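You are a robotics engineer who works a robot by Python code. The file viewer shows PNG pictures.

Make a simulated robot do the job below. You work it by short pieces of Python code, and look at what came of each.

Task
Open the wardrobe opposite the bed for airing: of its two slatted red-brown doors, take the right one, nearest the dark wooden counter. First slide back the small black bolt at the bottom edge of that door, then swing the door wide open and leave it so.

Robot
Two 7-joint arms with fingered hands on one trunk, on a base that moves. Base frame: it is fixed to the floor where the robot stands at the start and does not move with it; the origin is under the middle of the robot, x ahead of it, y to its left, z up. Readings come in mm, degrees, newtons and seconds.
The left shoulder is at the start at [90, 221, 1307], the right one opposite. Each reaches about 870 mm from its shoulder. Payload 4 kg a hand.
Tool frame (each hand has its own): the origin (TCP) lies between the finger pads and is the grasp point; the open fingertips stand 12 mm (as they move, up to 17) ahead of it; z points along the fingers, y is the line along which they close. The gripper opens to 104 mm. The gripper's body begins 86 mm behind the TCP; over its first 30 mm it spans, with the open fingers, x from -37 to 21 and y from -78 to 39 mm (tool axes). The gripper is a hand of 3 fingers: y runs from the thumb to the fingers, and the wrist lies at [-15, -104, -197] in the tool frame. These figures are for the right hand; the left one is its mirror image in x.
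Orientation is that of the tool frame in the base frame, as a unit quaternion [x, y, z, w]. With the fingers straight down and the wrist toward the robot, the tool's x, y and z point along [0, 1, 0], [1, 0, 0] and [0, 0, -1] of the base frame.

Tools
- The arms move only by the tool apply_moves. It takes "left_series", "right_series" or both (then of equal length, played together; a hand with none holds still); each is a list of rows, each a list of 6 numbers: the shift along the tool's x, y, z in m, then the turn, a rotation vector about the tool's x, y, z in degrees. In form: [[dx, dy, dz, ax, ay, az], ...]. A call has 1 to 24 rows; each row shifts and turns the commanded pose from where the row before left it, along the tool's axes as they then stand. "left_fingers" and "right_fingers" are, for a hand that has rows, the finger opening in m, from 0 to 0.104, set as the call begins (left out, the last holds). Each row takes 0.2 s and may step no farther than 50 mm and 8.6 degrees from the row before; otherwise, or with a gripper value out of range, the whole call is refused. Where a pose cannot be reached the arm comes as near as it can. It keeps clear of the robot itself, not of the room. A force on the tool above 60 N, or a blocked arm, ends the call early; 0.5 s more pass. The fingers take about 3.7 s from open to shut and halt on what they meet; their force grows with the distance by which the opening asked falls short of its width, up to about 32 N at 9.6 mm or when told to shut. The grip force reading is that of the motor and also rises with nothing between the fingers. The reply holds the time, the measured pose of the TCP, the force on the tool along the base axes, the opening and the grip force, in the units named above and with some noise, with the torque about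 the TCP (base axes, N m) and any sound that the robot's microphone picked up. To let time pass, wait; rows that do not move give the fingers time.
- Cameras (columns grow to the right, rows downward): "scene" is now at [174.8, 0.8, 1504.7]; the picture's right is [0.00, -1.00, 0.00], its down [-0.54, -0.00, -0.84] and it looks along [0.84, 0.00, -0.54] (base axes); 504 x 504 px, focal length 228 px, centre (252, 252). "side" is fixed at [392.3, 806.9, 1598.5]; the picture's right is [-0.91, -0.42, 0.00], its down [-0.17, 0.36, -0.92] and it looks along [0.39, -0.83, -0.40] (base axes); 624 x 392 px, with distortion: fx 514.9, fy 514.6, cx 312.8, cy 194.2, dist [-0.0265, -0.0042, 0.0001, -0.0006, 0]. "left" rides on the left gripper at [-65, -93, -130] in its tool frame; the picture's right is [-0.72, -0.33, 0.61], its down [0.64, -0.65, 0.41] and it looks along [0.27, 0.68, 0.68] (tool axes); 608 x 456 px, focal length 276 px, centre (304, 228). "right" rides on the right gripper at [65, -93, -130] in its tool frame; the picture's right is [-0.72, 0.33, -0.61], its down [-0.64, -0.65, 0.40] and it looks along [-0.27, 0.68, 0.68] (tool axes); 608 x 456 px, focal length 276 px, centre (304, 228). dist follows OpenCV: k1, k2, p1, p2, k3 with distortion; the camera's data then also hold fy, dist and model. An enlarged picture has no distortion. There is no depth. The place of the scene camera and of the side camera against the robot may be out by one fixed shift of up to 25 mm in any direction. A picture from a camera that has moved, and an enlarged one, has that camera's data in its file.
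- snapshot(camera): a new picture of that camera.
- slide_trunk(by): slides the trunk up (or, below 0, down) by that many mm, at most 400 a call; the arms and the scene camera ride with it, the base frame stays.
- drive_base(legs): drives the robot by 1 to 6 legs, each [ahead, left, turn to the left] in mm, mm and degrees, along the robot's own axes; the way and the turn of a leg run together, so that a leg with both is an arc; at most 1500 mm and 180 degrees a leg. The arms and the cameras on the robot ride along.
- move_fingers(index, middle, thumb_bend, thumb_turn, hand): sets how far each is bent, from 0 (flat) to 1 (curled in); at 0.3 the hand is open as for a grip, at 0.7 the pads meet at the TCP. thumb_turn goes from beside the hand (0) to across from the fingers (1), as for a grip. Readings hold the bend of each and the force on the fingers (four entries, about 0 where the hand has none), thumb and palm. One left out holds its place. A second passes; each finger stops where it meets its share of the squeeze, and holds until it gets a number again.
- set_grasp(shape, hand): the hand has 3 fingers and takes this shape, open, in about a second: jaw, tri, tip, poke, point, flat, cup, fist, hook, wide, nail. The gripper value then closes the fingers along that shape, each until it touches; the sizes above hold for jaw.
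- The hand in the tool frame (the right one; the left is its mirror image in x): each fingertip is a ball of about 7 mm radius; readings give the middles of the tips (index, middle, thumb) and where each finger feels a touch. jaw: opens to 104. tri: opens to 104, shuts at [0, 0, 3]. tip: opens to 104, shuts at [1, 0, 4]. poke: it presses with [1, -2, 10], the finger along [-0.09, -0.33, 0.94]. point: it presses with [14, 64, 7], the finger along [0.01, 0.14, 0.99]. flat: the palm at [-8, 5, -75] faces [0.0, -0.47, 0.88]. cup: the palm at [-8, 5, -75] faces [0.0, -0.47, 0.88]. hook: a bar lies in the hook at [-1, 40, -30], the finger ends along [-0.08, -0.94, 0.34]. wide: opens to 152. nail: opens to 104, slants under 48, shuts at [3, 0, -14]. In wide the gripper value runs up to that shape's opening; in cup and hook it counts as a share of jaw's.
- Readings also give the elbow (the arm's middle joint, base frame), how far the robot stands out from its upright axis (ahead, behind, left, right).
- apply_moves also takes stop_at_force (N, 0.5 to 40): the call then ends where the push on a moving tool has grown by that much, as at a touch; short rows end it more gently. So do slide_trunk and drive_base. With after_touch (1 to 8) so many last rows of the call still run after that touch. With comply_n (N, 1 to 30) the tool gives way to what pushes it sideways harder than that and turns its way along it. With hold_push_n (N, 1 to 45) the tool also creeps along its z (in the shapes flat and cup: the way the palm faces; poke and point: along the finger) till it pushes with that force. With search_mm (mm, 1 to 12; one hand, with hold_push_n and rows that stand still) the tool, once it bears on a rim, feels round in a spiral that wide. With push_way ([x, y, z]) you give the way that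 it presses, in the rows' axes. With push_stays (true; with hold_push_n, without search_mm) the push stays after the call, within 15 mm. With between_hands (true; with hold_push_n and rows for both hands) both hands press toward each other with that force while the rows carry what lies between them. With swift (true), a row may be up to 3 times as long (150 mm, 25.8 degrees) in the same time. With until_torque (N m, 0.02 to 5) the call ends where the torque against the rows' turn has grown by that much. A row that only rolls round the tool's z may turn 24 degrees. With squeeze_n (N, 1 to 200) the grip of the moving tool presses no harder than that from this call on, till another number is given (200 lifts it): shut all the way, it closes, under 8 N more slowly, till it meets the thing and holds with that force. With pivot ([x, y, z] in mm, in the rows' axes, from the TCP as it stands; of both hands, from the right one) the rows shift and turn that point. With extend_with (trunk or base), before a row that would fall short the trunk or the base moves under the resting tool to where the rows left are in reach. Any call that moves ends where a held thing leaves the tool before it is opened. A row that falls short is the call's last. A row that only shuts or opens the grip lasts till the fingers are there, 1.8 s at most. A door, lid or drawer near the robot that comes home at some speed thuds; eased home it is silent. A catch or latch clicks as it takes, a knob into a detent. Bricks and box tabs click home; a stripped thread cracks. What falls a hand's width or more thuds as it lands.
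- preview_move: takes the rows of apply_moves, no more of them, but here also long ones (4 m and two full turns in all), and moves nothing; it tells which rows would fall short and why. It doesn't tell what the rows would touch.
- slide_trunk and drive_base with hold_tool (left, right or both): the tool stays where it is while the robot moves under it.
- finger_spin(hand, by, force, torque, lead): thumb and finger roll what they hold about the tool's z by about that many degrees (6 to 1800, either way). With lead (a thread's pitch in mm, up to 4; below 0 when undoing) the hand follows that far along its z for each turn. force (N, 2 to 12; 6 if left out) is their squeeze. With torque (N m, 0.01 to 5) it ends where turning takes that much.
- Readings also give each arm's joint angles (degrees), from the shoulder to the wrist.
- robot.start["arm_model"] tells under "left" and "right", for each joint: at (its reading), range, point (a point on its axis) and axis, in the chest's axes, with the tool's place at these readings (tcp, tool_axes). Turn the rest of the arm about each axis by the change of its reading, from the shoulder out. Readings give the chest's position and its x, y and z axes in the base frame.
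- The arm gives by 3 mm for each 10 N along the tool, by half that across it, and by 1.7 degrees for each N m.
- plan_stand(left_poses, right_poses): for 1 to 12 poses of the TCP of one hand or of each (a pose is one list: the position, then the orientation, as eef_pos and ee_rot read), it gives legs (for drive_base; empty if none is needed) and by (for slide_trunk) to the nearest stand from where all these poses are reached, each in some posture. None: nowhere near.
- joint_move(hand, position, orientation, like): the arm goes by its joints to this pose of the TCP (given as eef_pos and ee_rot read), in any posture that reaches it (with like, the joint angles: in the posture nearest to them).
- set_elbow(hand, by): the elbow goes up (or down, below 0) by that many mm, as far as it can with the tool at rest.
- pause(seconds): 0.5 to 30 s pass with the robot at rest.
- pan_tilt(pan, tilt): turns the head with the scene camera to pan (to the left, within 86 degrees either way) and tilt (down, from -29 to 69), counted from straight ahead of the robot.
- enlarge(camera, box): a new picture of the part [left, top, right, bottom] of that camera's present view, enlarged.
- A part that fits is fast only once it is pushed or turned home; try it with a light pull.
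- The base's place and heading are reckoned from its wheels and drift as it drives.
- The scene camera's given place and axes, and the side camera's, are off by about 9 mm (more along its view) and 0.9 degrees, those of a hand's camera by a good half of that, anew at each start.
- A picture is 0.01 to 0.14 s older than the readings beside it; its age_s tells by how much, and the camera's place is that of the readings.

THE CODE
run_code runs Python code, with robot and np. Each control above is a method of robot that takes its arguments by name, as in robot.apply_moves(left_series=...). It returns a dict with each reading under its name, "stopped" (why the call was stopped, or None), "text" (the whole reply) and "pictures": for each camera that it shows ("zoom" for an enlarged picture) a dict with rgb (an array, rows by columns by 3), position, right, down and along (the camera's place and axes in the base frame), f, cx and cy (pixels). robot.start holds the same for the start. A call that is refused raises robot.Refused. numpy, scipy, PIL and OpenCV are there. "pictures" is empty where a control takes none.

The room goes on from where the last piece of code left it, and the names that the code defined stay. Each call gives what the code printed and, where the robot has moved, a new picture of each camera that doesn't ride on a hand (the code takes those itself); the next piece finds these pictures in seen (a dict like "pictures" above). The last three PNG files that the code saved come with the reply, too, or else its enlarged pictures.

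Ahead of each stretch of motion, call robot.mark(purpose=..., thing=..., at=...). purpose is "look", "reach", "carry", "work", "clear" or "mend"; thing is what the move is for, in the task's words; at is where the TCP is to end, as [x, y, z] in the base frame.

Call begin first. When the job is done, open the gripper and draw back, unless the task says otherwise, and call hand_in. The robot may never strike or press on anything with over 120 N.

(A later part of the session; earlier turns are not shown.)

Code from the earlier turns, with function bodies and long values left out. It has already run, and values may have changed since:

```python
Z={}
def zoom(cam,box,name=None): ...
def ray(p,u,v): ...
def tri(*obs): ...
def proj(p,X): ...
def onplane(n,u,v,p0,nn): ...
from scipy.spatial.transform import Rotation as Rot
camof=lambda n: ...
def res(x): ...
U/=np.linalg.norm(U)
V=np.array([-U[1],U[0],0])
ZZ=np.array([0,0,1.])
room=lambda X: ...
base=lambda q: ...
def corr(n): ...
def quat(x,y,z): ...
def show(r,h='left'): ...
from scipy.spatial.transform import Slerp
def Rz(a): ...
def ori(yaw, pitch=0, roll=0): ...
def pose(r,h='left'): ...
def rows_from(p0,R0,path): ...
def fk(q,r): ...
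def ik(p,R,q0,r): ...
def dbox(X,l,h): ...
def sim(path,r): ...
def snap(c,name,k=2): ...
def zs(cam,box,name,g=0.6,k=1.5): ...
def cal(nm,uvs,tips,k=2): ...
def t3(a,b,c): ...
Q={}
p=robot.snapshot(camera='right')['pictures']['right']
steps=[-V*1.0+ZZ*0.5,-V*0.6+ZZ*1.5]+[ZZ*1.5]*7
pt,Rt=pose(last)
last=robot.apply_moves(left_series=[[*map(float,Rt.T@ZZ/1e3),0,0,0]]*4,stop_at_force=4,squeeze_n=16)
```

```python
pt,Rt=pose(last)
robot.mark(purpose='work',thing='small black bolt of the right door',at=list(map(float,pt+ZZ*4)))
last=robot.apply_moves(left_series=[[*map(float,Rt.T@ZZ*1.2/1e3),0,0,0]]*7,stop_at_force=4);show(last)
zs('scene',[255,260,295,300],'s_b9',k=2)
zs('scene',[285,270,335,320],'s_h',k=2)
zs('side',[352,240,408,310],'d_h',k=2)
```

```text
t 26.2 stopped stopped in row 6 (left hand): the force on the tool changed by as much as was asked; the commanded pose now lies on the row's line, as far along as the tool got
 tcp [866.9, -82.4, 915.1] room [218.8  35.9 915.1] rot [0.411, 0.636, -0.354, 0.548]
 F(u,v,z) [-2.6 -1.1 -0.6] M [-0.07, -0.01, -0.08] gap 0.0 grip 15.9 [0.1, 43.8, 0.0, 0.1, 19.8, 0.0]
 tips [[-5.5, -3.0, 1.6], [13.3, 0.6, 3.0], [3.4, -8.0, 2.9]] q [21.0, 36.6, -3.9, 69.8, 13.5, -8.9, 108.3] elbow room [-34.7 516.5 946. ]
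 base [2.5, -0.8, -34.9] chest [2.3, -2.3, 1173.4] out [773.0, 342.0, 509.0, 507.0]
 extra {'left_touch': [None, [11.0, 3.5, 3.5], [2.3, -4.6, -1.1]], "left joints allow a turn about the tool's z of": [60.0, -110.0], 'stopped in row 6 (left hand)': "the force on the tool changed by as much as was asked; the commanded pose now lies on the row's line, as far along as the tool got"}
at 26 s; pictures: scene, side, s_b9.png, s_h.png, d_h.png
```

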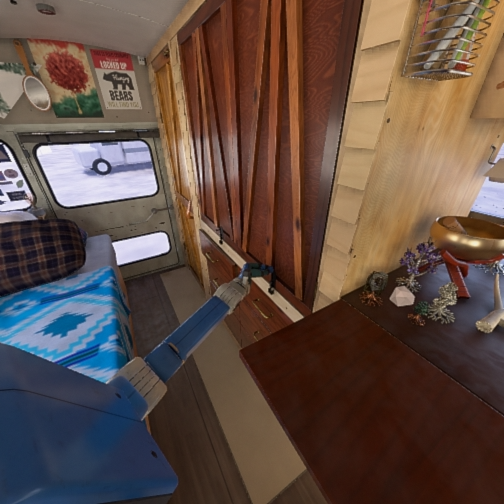

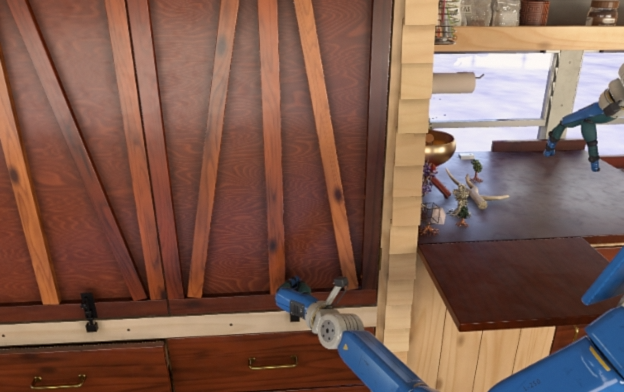

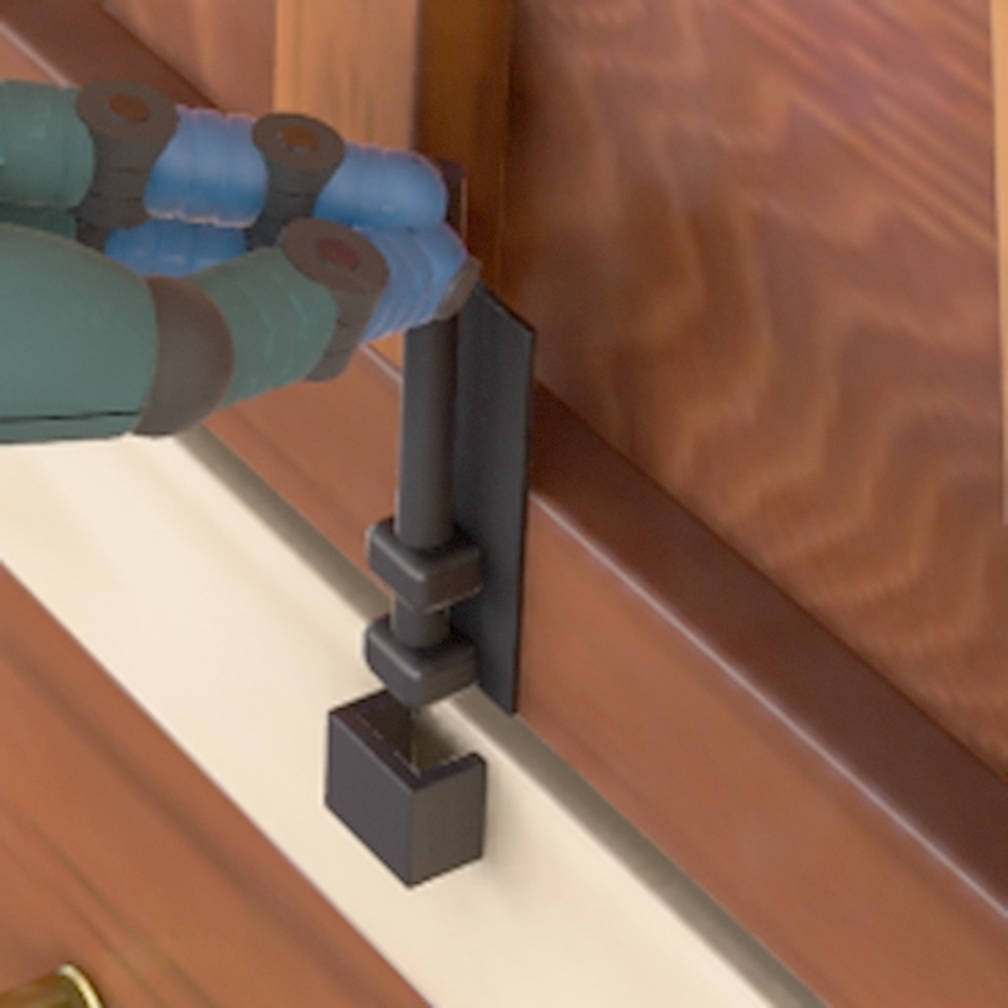

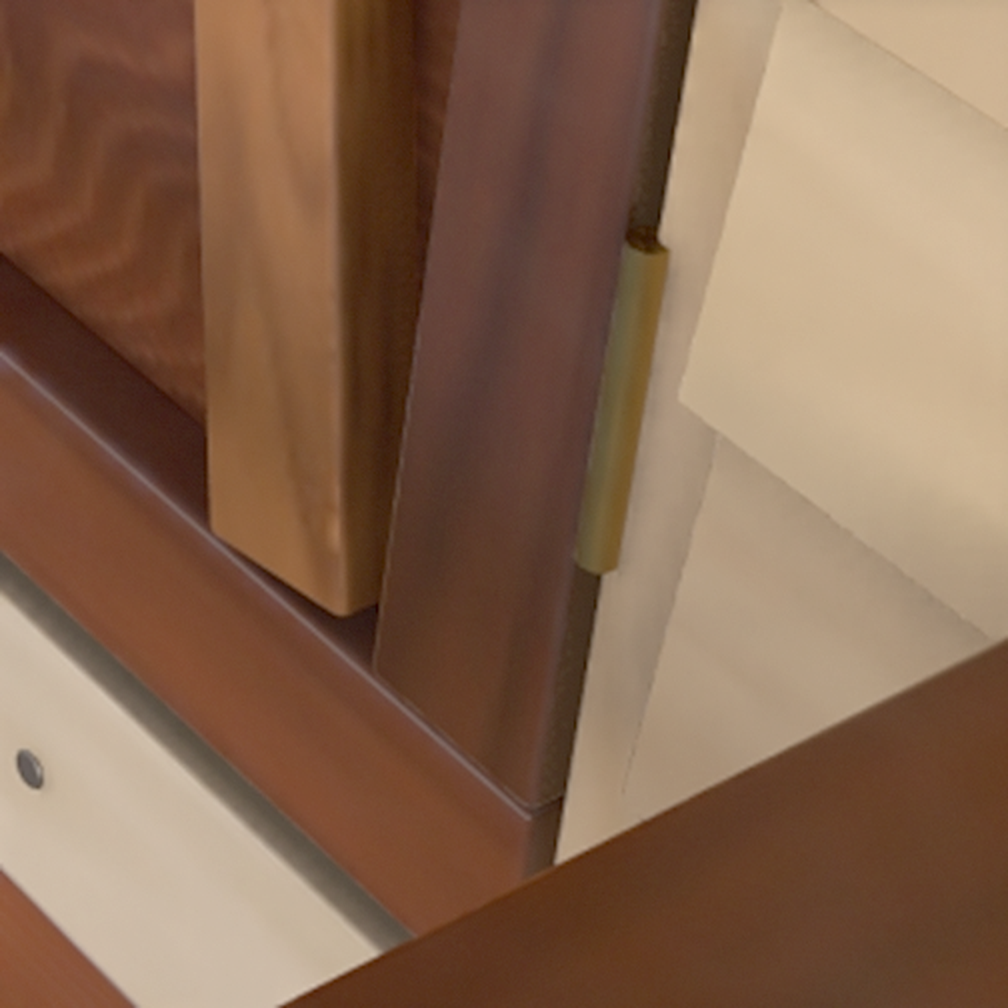

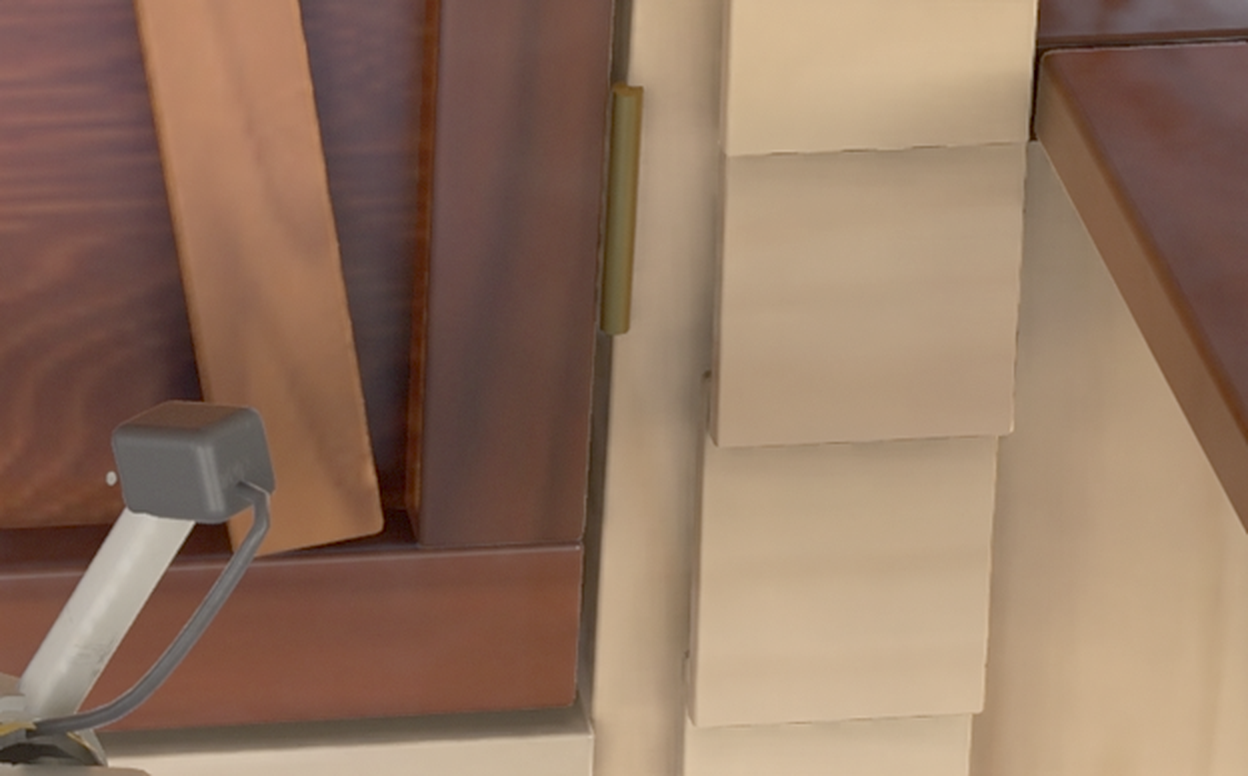

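```python
offS=np.array([1.5,9.8,0.9]);offD=np.array([4.6,15.6,-17.])
def sh_(n,o):
    p=dict(Z[n] if isinstance(n,str) else n);p['position']=p['position']+o;return p
Hh,e=tri((sh_('s_h',offS),323,120),(sh_('d_h',offD),313.5,42));print('hinge',room(Hh),e)
X,e=tri((sh_('s_h',offS),530/2,814/2),(sh_('d_h',offD),581/2,546/2));print('stile corner',room(X),e)
X,e=tri((sh_(seen['scene'],offS*.6),240,349.5),(sh_(seen['side'],offD),459,324));print('leaf corner',room(X),e)
X,e=tri((sh_('s_b2',offS),280/2,153/2),(sh_('d_bot',offD),80,236));print('LL',room(X),e)
pt,Rt=pose(last);pk0,Rk0=pt.copy(),Rt.copy()
Hc=Hh.copy();Hc[2]=0
piv=np.array([6,0,2.])
def arc(th,lag):
    g=pk0+Rk0@piv;g=Hc+Rz(th)@(g-Hc);R=Rz(th-lag)@Rk0;return g-R@piv,R
path=[arc(t,t*9/32) for t in np.linspace(0,32,9)[1:]]
sim(path,last)
print(robot.preview_move(left_series=rows_from(pt,Rt,path))['text'])
```

```text
hinge [ 14.5   7.2 979.5] [0.6381064025160748, 0.6381064025160978]
stile corner [ 18.5   5.9 861.9] [0.8105492262806677, 0.8105492262805183]
leaf corner [-76.2 301.1 976.4] [1.2727720275893608, 1.2727720275894523]
LL [521.   18.5 825.4] [0.10084563821840087, 0.10084563821850125]
[216.  50. 915.] q [ 19.  33.   1.  73.   9. -12. 107.] e0 el [-54. 521. 931.] wr [121. 252. 929.] cam [129. 173. 999.] leaf 154
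[213.  64. 915.] q [ 16.  29.   6.  78.   4. -15. 107.] e0 el [-74. 526. 915.] wr [107. 261. 929.] cam [119. 182. 999.] leaf 146
[208.  78. 915.] q [ 14.  25.  10.  82.  -0. -18. 107.] e0 el [-94. 528. 902.] wr [ 93. 269. 929.] cam [109. 191. 999.] leaf 139
[203.  91. 915.] q [ 12.  21.  13.  86.  -5. -20. 107.] e0 el [-116.  530.  890.] wr [ 78. 276. 929.] cam [ 98. 200. 999.] leaf 129
[197. 104. 915.] q [ 10.  16.  16.  90.  -9. -22. 107.] e0 el [-138.  529.  880.] wr [ 63. 283. 929.] cam [ 86. 207. 999.] leaf 120
[190. 117. 915.] q [  9.  12.  18.  94. -13. -24. 107.] e0 el [-160.  527.  872.] wr [ 47. 288. 929.] cam [ 74. 214. 999.] leaf 109
[182. 129. 915.] q [  8.   8.  20.  97. -18. -25. 107.] e0 el [-184.  524.  865.] wr [ 30. 293. 929.] cam [ 61. 220. 999.] leaf 99
[173. 140. 915.] q [  7.   3.  21. 100. -23. -26. 107.] e0 el [-208.  519.  861.] wr [ 13. 296. 929.] cam [ 48. 225. 999.] leaf 88
every row is in reach
left fingertips at the last pose, as now bent (base frame): [[775.0, -18.0, 919.0], [776.0, -14.0, 901.0], [771.0, -21.0, 911.0]]
at 26 s; pictures: scene, side
```

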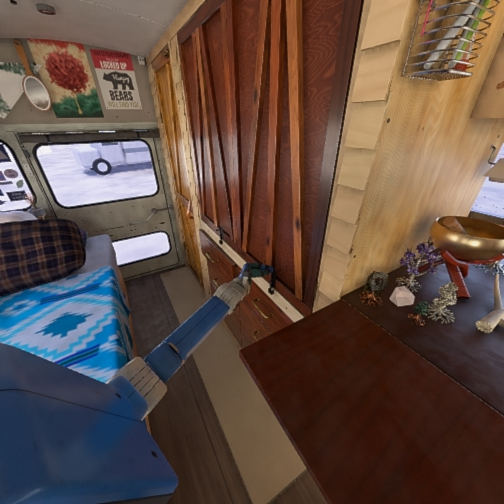

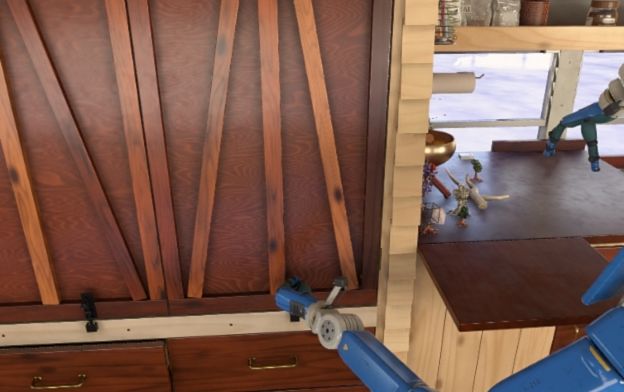

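```python
ths=np.cumsum([.3,.6,.9]+[1.25]*16+[1.0,.7,.5]);print(ths[-1],len(ths))
path=[arc(t,t*9/32) for t in ths]
robot.mark(purpose='work',thing='right slatted door of the wardrobe',at=list(map(float,path[-1][0])))
last=robot.apply_moves(left_series=rows_from(pk0,Rk0,path),stop_at_force=20);show(last);print('aim',room(path[-1][0]))
cmd=path[-1]
snap('left','left2')
zs('scene',[150,210,310,370],'s_c1',k=2)
```

```text
24.0 22
t 31.0 stopped None
 tcp [801.9, -25.1, 912.3] room [190.7 117.9 912.3] rot [0.311, 0.692, -0.265, 0.596]
 F(u,v,z) [ 1.5  0.1 -4.8] M [0.03, 0.05, 0.03] gap 0.0 grip 15.8 [1.7, 30.7, 0.0, 0.0, 21.6, 0.0]
 tips [[-6.0, -3.7, 3.2], [12.3, 1.5, 5.0], [1.7, -8.2, 2.5]] q [8.9, 10.5, 18.9, 94.9, -12.7, -24.2, 104.1] elbow room [-166.1  524.9  868.9]
 base [2.5, -0.8, -34.9] chest [2.8, -2.0, 1172.5] out [686.0, 342.0, 498.0, 506.0]
 extra {'left_touch': [[-1.1, 0.2, -13.6], [8.7, 4.5, 2.4], [1.4, -5.4, -0.2]], "left joints allow a turn about the tool's z of": [310.0, -180.0]}
aim [189.6 116.6 915.1]
at 31 s; pictures: scene, side, left2.png, s_c1.png
```

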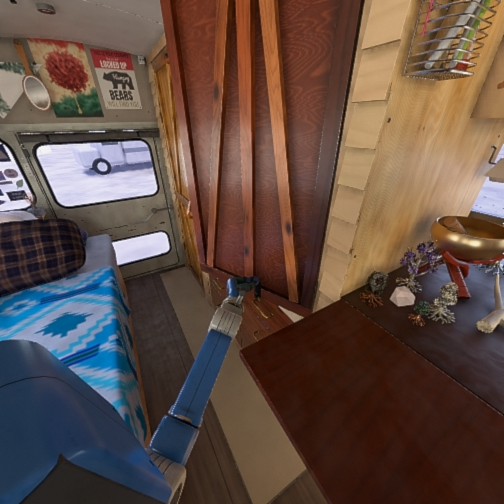

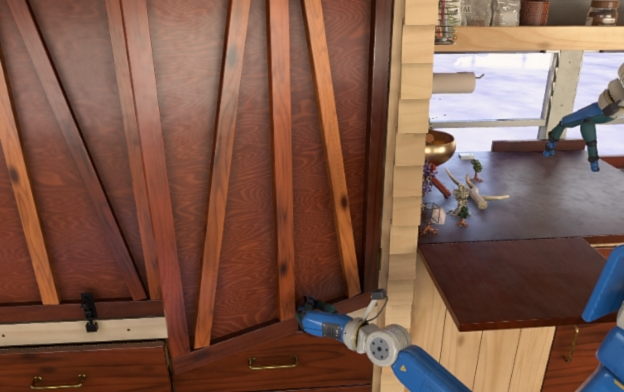

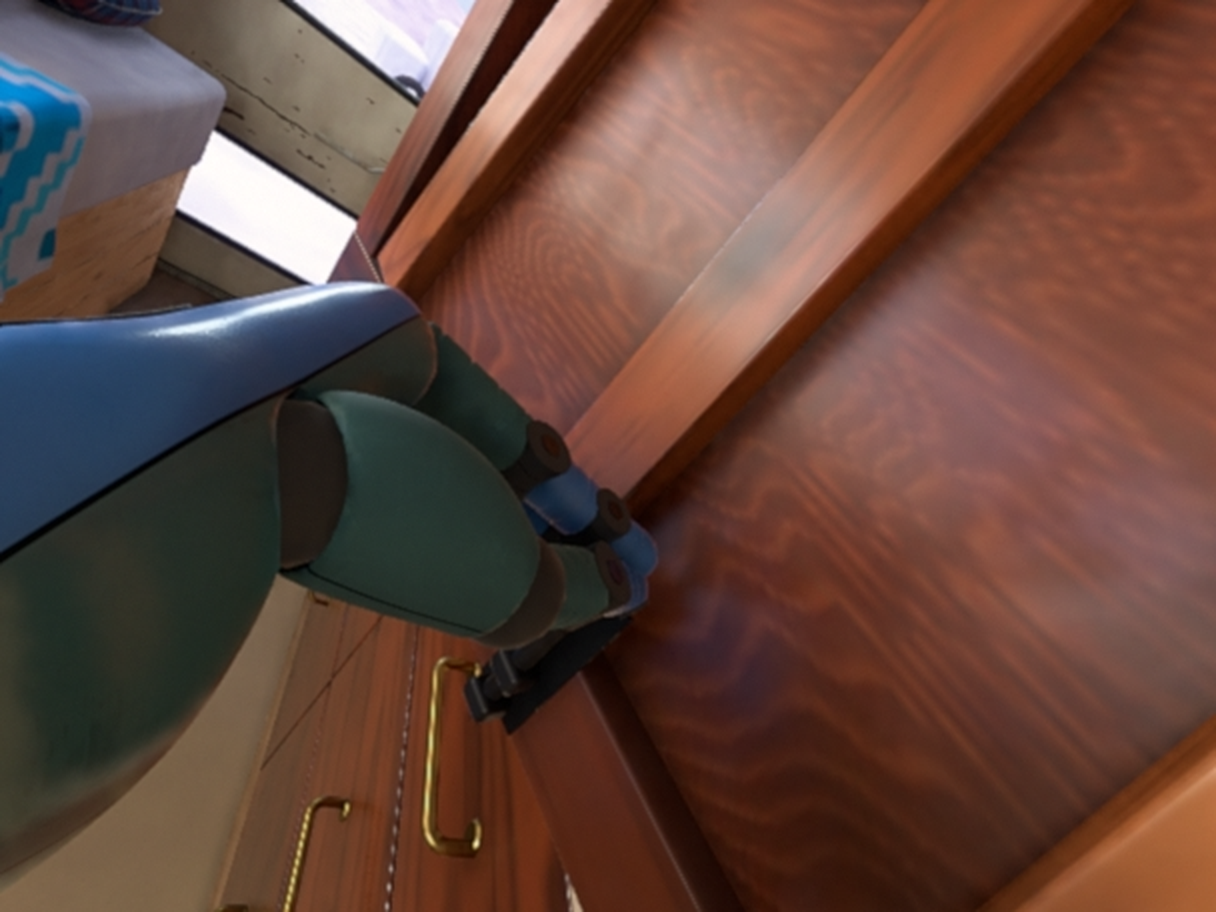

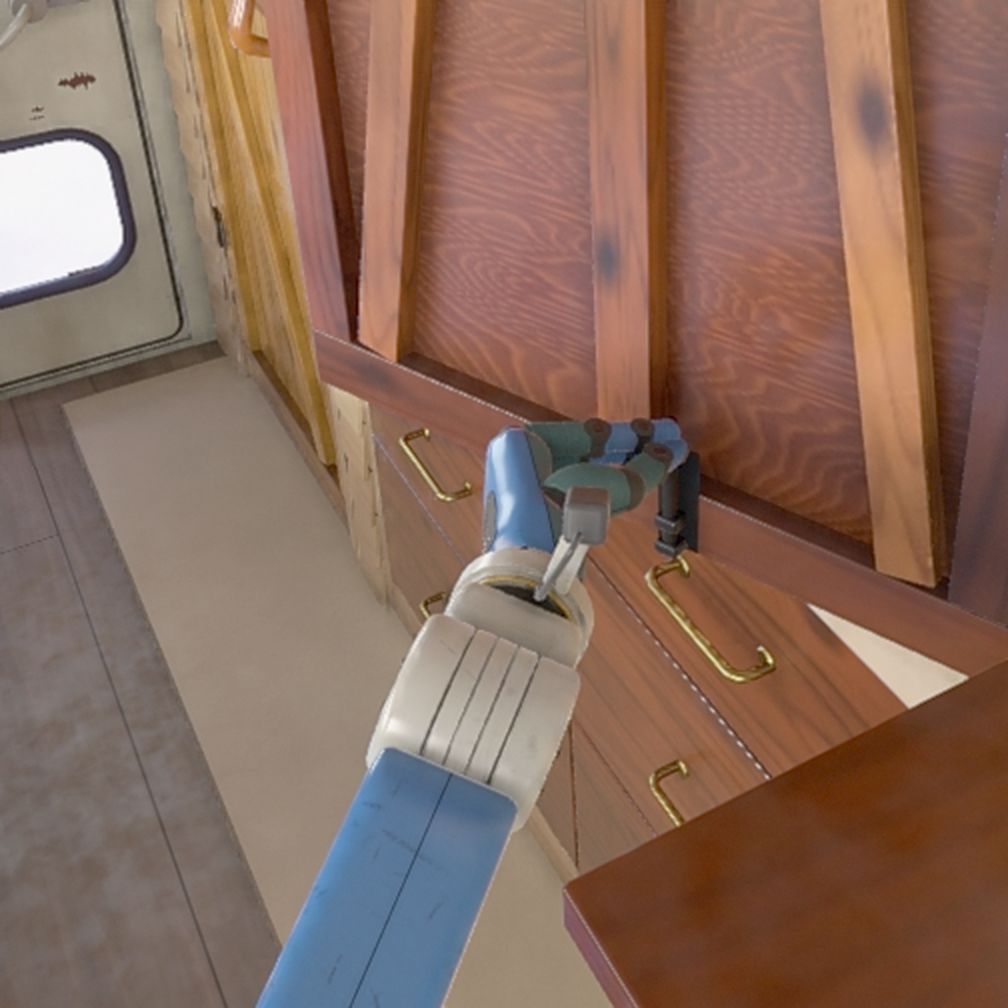

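```python
dts=np.cumsum([.4,.8,1.1,1.2,1.2,1.0,.7,.4,.2])
path=[]
for t in dts:
    p,R=arc(24+t,24*9/32+t*4.25/7);path.append((p-ZZ*0.6*t/7,R))
robot.mark(purpose='work',thing='right slatted door of the wardrobe',at=list(map(float,path[-1][0])))
last=robot.apply_moves(left_series=rows_from(*cmd,path),stop_at_force=20);show(last);print('aim',room(path[-1][0]))
cmd=path[-1]
if last['stopped'] is None:
    robot.mark(purpose='clear',thing='small black bolt of the right door',at=list(map(float,cmd[0])))
    last=robot.apply_moves(left_series=[[0]*6],left_fingers=0.032);show(last)
zs('left',[200,210,450,398],'l_c2',k=2)
zs('scene',[150,210,310,370],'s_c2',k=2)
zs('side',[150,240,392,392],'d_c2',k=2)
```

```text
t 33.1 stopped None
 tcp [778.4, -15.2, 912.6] room [175.1 138.1 912.6] rot [0.294, 0.699, -0.253, 0.6]
 F(u,v,z) [ 2.  -0.7 -3. ] M [0.07, 0.04, 0.07] gap 0.0 grip 15.6 [1.8, 24.3, 0.1, 0.1, 21.4, 0.0]
 tips [[-6.0, -3.7, 3.2], [12.3, 1.5, 5.0], [1.7, -8.2, 2.5]] q [5.8, 6.9, 19.4, 100.3, -16.8, -26.4, 105.7] elbow room [-191.5  535.7  865. ]
 base [2.5, -0.8, -34.9] chest [2.8, -1.8, 1172.4] out [662.0, 342.0, 490.0, 506.0]
 extra {'left_touch': [[-1.3, 0.0, -11.7], [8.8, 4.7, 2.3], [1.2, -5.7, 0.9]], "left joints allow a turn about the tool's z of": [310.0, -160.0]}
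aim [175.1 137.1 914.5]
t 35.2 stopped None
 tcp [776.9, -15.7, 915.3] room [173.6 138.4 915.3] rot [0.293, 0.697, -0.25, 0.604]
 F(u,v,z) [0.8 0.2 0.2] M [0.0, 0.0, 0.04] gap 33.0 grip 0.0 [0.1, 0.1, 0.0, 0.0, 0.1, 0.0]
 tips [[-6.4, 22.7, 4.3], [12.1, 23.6, 4.0], [1.3, -23.9, 2.3]] q [5.9, 6.2, 19.8, 100.2, -17.7, -25.7, 105.7] elbow room [-194.1  534.4  861.4]
 base [2.6, -0.8, -34.9] chest [2.5, -1.6, 1172.9] out [667.0, 342.0, 496.0, 507.0]
 extra {'left_mean force': [-0.45, -0.36, -1.35], 'right_mean force': [-0.21, -0.05, 0.08], "left joints allow a turn about the tool's z of": [310.0, -160.0]}
at 35 s; pictures: scene, side, l_c2.png, s_c2.png, d_c2.png
```

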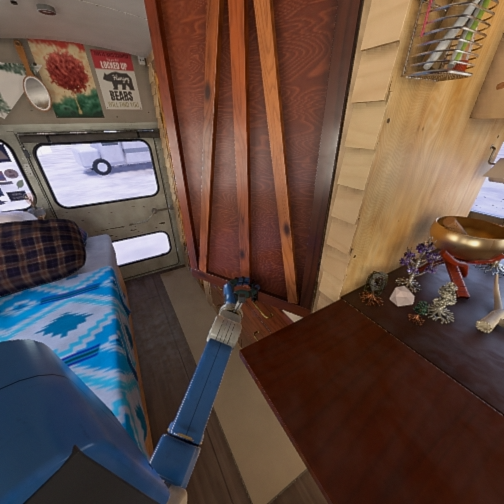

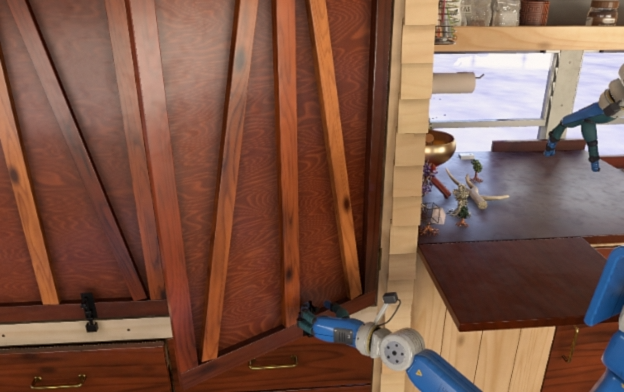

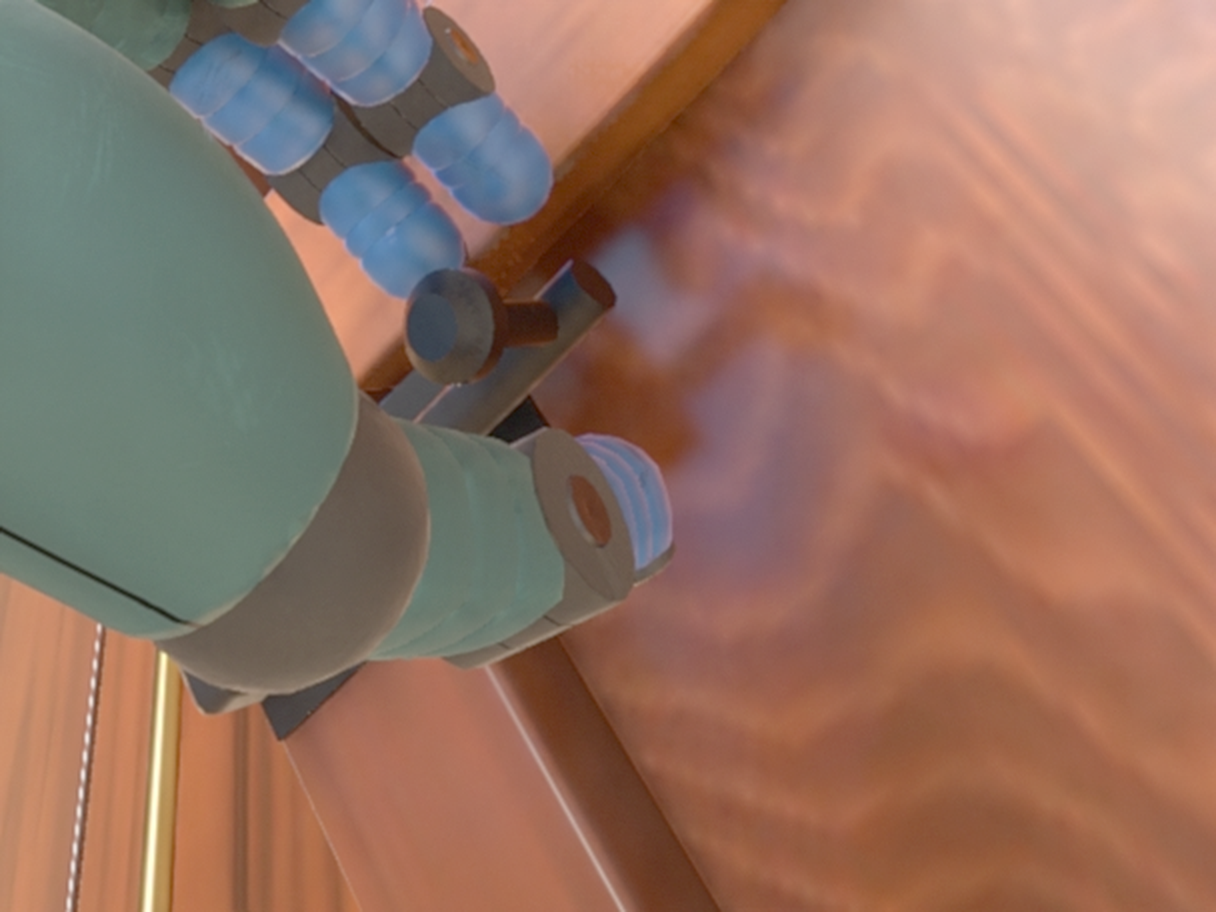

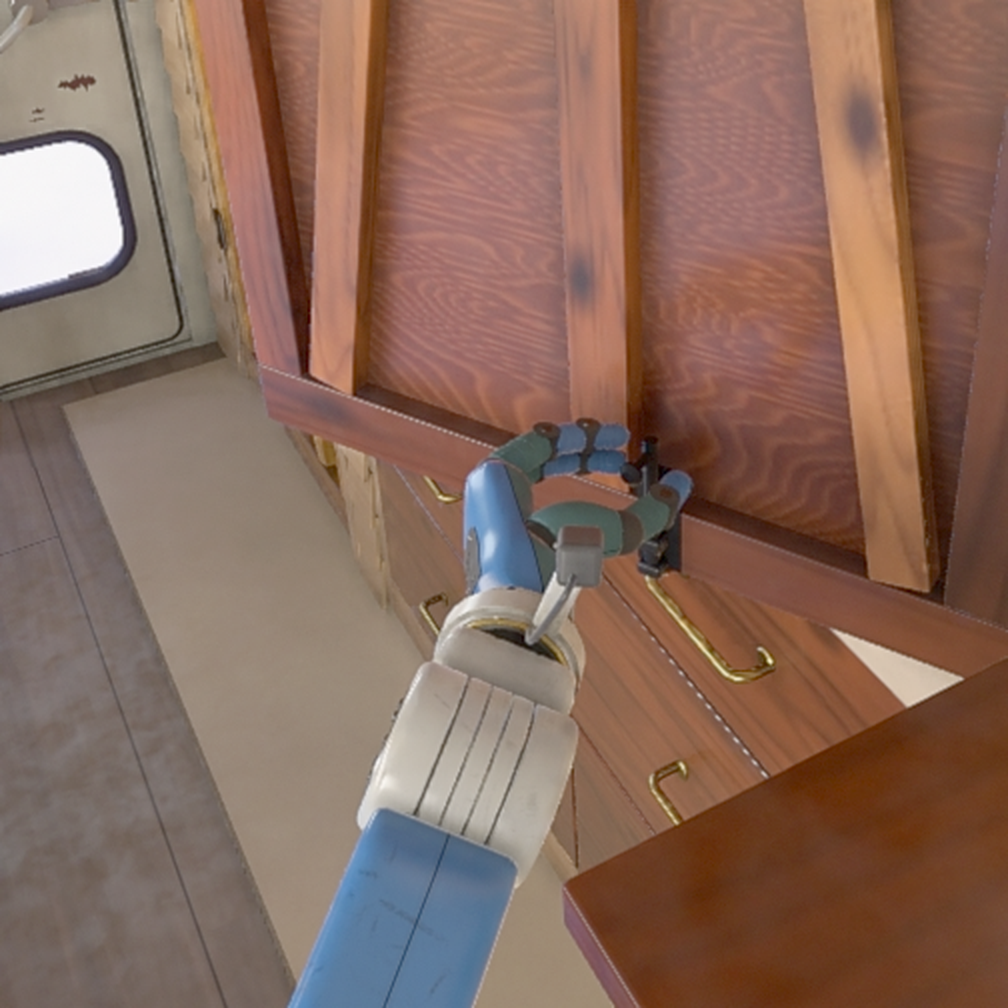

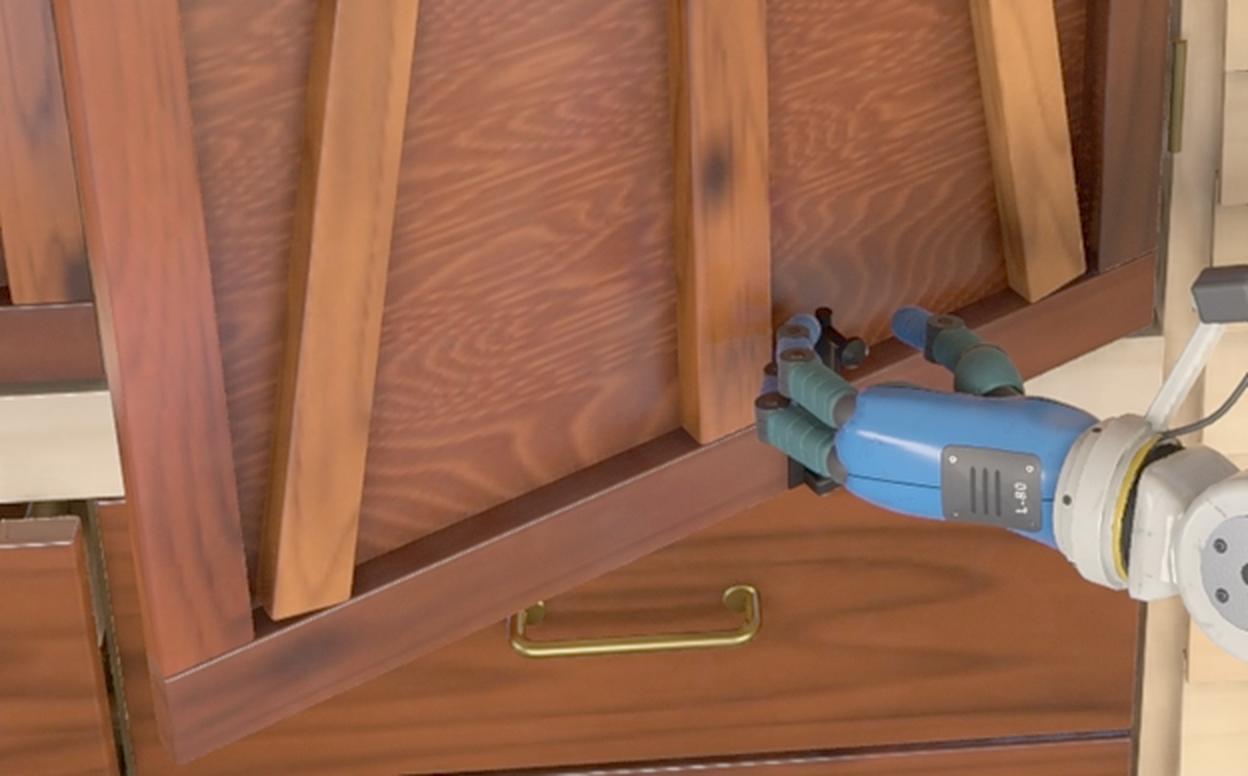

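```python
E,e=tri((sh_('s_c2',offS),262/2,366/2),(sh_('d_c2',offD),163/2,680/2));d=room(E)-room(Hc);print('edge',room(E),e,np.hypot(*d[:2]),np.degrees(np.arctan2(d[1],d[0])))
th0=np.degrees(np.arctan2(d[1],d[0]));W=np.hypot(*d[:2])
def door(th,r,n,z): return Hc+Rz(th)@(U*r+V*n)+ZZ*z
def indoor(th,X):
    d=Rz(-th)@(X-Hc);return np.array([d@U,d@V,d[2]])
er=Rz(th0)@U
for uv in[(73,0),(55,0),(163,680),(147,655)]:print(indoor(th0,onplane(sh_('d_c2',offD),uv[0]/2,uv[1]/2,E,er)))
q=np.array(last['left_joint angles'])
for q4 in(2,15,30,60,120,135,144):
    q[3]=q4;_,_,pp=fk(q,last);print(q4,np.linalg.norm(pp[5]-pp[1]).round(),room(pp[1]))
tipT=np.array([2,25,-10.])
def hookpose(th,r,n,z,g,pitch):
    R=ori(g,pitch);return door(th,r,n,z)-R@tipT,R
for z in(960,1020):
    print('z',z)
    path=[hookpose(th0,330,70,950,8,8),hookpose(th0,W+25,45,z,8,8),hookpose(th0,W+25,-50,z,8,8),hookpose(th0,W-18,-45,z,8,8)]+[hookpose(t,W-22,-37,z,g,8) for t,g in[(45,8),(60,6),(75,0),(85,-6),(93,-12)]]
    sim(path,last)
    print(robot.preview_move(left_series=rows_from(*cmd,path))['text'])
```

```text
edge [451.6 266.9 862.1] [3.3779834193006026, 3.3779834193011262] 508.3392331035281 30.71666007108231
[ 508.3   -1.8 1159.1]
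[ 508.3  -22.  1150.1]
[508.3  -2.5 864.4]
[508.3 -18.5 864.7]
2 641.0 [-260.1  568.2 1174. ]
15 642.0 [-260.1  568.2 1174. ]
30 634.0 [-260.1  568.2 1174. ]
60 584.0 [-260.1  568.2 1174. ]
120 372.0 [-260.1  568.2 1174. ]
135 300.0 [-260.1  568.2 1174. ]
144 255.0 [-260.1  568.2 1174. ]
z 960
[239. 222. 951.] q [ -5.  34.  18. 100.   9. -22. 110.] e0 el [-92. 650. 913.] wr [108. 403. 963.] cam [ 130.  328. 1033.] leaf 218
[427. 305. 961.] q [ 19.  39.  48.  55.  78. -34.  18.] e0 el [-18. 554. 962.] wr [296. 486. 973.] cam [ 318.  410. 1043.] leaf 263
[475. 223. 961.] q [ 46.  49.  60.  11.  81. -31. -19.] e8 el [  39.  479. 1078.] wr [334. 403. 977.] cam [ 366.  329. 1043.] leaf 236
[436. 205. 961.] q [ 37.  36.  55.  40.  67. -32.   6.] e0 el [  -5.  466. 1000.] wr [305. 386. 973.] cam [ 327.  311. 1043.] leaf 185
[361. 311. 961.] q [ 18.  23.  61.  78.  58. -45.  27.] e0 el [-83. 525. 909.] wr [230. 492. 973.] cam [ 252.  417. 1043.] leaf 230
[266. 397. 961.] q [  3.  12.  66. 102.  64. -55.  31.] e0 el [-162.  583.  868.] wr [141. 583. 973.] cam [ 161.  507. 1043.] leaf 291
[151. 457. 961.] q [-10.   1.  70. 119.  78. -64.  29.] e0 el [-252.  628.  858.] wr [ 47. 655. 973.] cam [  58.  577. 1043.] leaf 344
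[ 68. 481. 961.] q [-18.  -7.  73. 127.  89. -71.  24.] e0 el [-315.  644.  865.] wr [-15. 688. 973.] cam [ -12.  610. 1043.] leaf 358
[ -1. 490. 961.] q [-23. -15.  74. 132.  97. -77.  20.] e0 el [-363.  648.  878.] wr [-62. 705. 973.] cam [ -67.  627. 1043.] leaf 358
left hand would fall short: row 3 (row 3: the arm is stretched; short by 9.0 mm and 0.0 degrees; another posture of the arm reaches the last pose; with extend_with the robot looks for a place from which the rows are in reach)
left fingertips at the last pose, as now bent (base frame): [[473.0, 206.0, 965.0], [473.0, 208.0, 948.0], [428.0, 193.0, 958.0]]
z 1020
[239. 222. 951.] q [ -5.  34.  18. 100.   9. -22. 110.] e0 el [-92. 650. 913.] wr [108. 403. 963.] cam [ 130.  328. 1033.] leaf 218
[ 427.  305. 1021.] q [ 14.  46.  39.  63.  74. -32.  37.] e0 el [ -5. 587. 979.] wr [ 296.  486. 1033.] cam [ 318.  410. 1103.] leaf 298
[ 475.  223. 1021.] q [ 42.  50.  40.  26.  81. -30.   6.] e0 el [  35.  486. 1063.] wr [ 344.  404. 1033.] cam [ 366.  329. 1103.] leaf 234
[ 436.  205. 1021.] q [ 32.  41.  39.  50.  63. -30.  31.] e0 el [   4.  496. 1001.] wr [ 305.  386. 1033.] cam [ 327.  311. 1103.] leaf 216
[ 361.  311. 1021.] q [ 11.  32.  49.  84.  57. -41.  47.] e0 el [-59. 579. 923.] wr [ 230.  492. 1033.] cam [ 252.  417. 1103.] leaf 276
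[ 266.  397. 1021.] q [ -6.  23.  56. 107.  64. -48.  49.] e0 el [-137.  652.  889.] wr [ 141.  583. 1033.] cam [ 161.  507. 1103.] leaf 329
[ 151.  457. 1021.] q [-21.  11.  63. 125.  79. -55.  44.] e0 el [-233.  703.  882.] wr [  47.  655. 1033.] cam [  58.  577. 1103.] leaf 372
[  68.  481. 1021.] q [-29.   2.  67. 133.  92. -61.  37.] e0 el [-301.  718.  889.] wr [ -15.  688. 1033.] cam [ -12.  610. 1103.] leaf 394
[  -1.  490. 1021.] q [-34.  -6.  68. 139. 101. -67.  30.] e0 el [-354.  718.  900.] wr [ -62.  705. 1033.] cam [ -67.  627. 1103.] leaf 406
every row is in reach
left fingertips at the last pose, as now bent (base frame): [[473.0, 206.0, 1025.0], [473.0, 209.0, 1008.0], [428.0, 194.0, 1018.0]]
at 35 s; pictures: scene, side
```

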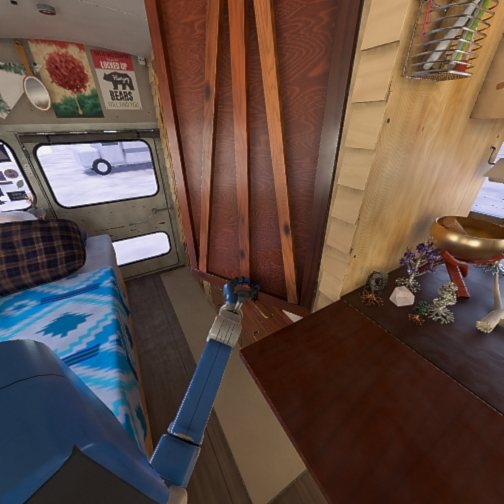

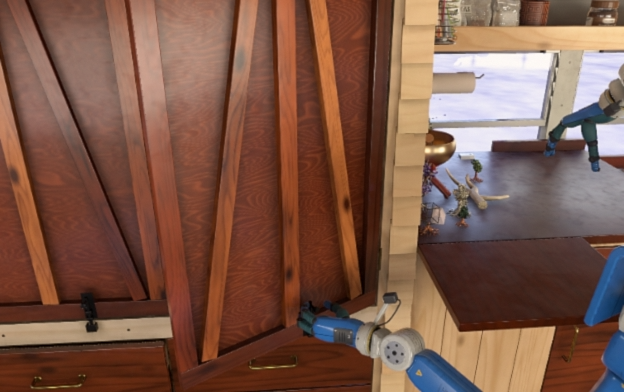

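```python
zh=1012
pg,Rg=hookpose(th0,W+25,42,zh,8,8)
p0,R0=cmd
en=Rz(th0)@V
c1=p0+en*110+er*15;c2=pg-er*140+en*45-ZZ*15
n=17;sl=Slerp([0,1],Rot.from_matrix([R0,Rg]));path=[]
for i in range(1,n+1):
    t=i/n;t=0.45*t+0.55*(3*t*t-2*t**3)
    p=(1-t)**3*p0+3*t*(1-t)**2*c1+3*t*t*(1-t)*c2+t**3*pg
    path.append((p,sl(min(1,t*6)).as_matrix()))
kn=p0+R0@[5,0,-6]
for p,R in path[:6]: print(indoor(th0,p),[round(float(np.linalg.norm(p+R@np.array(t)-kn))) for t in last['left_fingertips']])
sim(path[:5],last)
dmin=min(np.linalg.norm(p+R@np.array(t)-kn) for p,R in path for t in last['left_fingertips'])
assert dmin>19,dmin
robot.mark(purpose='reach',thing='free edge of the right slatted door',at=list(map(float,pg)))
last=robot.apply_moves(left_series=rows_from(p0,R0,path));show(last);cmd=path[-1]
if last['stopped'] is None:
    last=robot.set_grasp(shape='hook',hand='left');show(last);print(last['left_bend'])
snap('left','left3')
zs('scene',[110,170,250,310],'s_c3',k=2)
zs('side',[100,200,340,392],'d_c3',k=2)
```

```text
[206.2  39.7 914.7] [24, 24, 25]
[209.8  51.5 915.8] [26, 27, 29]
[215.9  63.6 918.1] [35, 36, 37]
[225.   74.8 921.9] [49, 48, 47]
[237.6  84.  927.4] [65, 64, 58]
[253.7  90.7 934.6] [84, 82, 70]
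[172. 147. 915.] q [  4.   9.  19. 101. -14. -26. 106.] e0 el [-186.  548.  862.] wr [ 24. 315. 929.] cam [ 54. 241. 998.] leaf 107
[169. 159. 916.] q [  1.  12.  17. 103. -11. -25. 106.] e0 el [-179.  569.  863.] wr [ 26. 331. 929.] cam [ 53. 257. 999.] leaf 118
[168. 172. 918.] q [ -2.  15.  16. 104.  -6. -25. 106.] e0 el [-168.  593.  867.] wr [ 32. 349. 931.] cam [  56.  274. 1001.] leaf 131
[170. 186. 922.] q [ -4.  19.  16. 105.  -2. -24. 107.] e0 el [-156.  615.  874.] wr [ 39. 367. 934.] cam [  61.  292. 1004.] leaf 147
[176. 201. 927.] q [ -6.  22.  16. 107.   0. -24. 107.] e0 el [-150.  630.  878.] wr [ 45. 382. 940.] cam [  67.  306. 1010.] leaf 159
t 39.7 stopped None
 tcp [916.5, 254.9, 1012.8] room [ 428.8  304.6 1012.8] rot [0.331, 0.677, -0.287, 0.591]
 F(u,v,z) [-0.   0.1 -0.4] M [0.01, 0.02, 0.01] gap 33.0 grip 0.0 [0.1, 0.1, 0.1, 0.0, 0.1, 0.0]
 tips [[-6.4, 22.7, 4.3], [12.1, 23.6, 4.0], [1.3, -23.9, 2.3]] q [3.6, 76.7, -10.1, 62.4, 46.8, 7.0, 118.9] elbow room [  35.6  669.  1096.9]
 base [2.6, -0.8, -34.9] chest [3.2, -0.3, 1172.8] out [628.0, 342.0, 800.0, 506.0]
 extra {"left joints allow a turn about the tool's z of": [50.0, -20.0]}
t 41.3 stopped None
 tcp [916.6, 255.0, 1013.1] room [ 428.9  304.6 1013.1] rot [0.331, 0.677, -0.287, 0.591]
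 F(u,v,z) [-0.  -0.2 -0.4] M [-0.01, 0.0, -0.01] gap 39.8 grip 0.0 [0.0, 0.0, 0.0, 0.0, 0.1, 0.0]
 tips [[-7.5, 33.7, -14.9], [9.9, 38.2, -8.3], [-48.8, 48.6, -42.0]] q [3.6, 76.7, -10.1, 62.4, 46.8, 7.0, 118.9] elbow room [  35.6  669.  1096.9]
 base [2.5, -0.8, -34.9] chest [3.2, -0.4, 1172.8] out [618.0, 342.0, 819.0, 506.0]
[0.57, 0.5, 0.76, 0.17]
at 41 s; pictures: scene, side, left3.png, s_c3.png, d_c3.png
```

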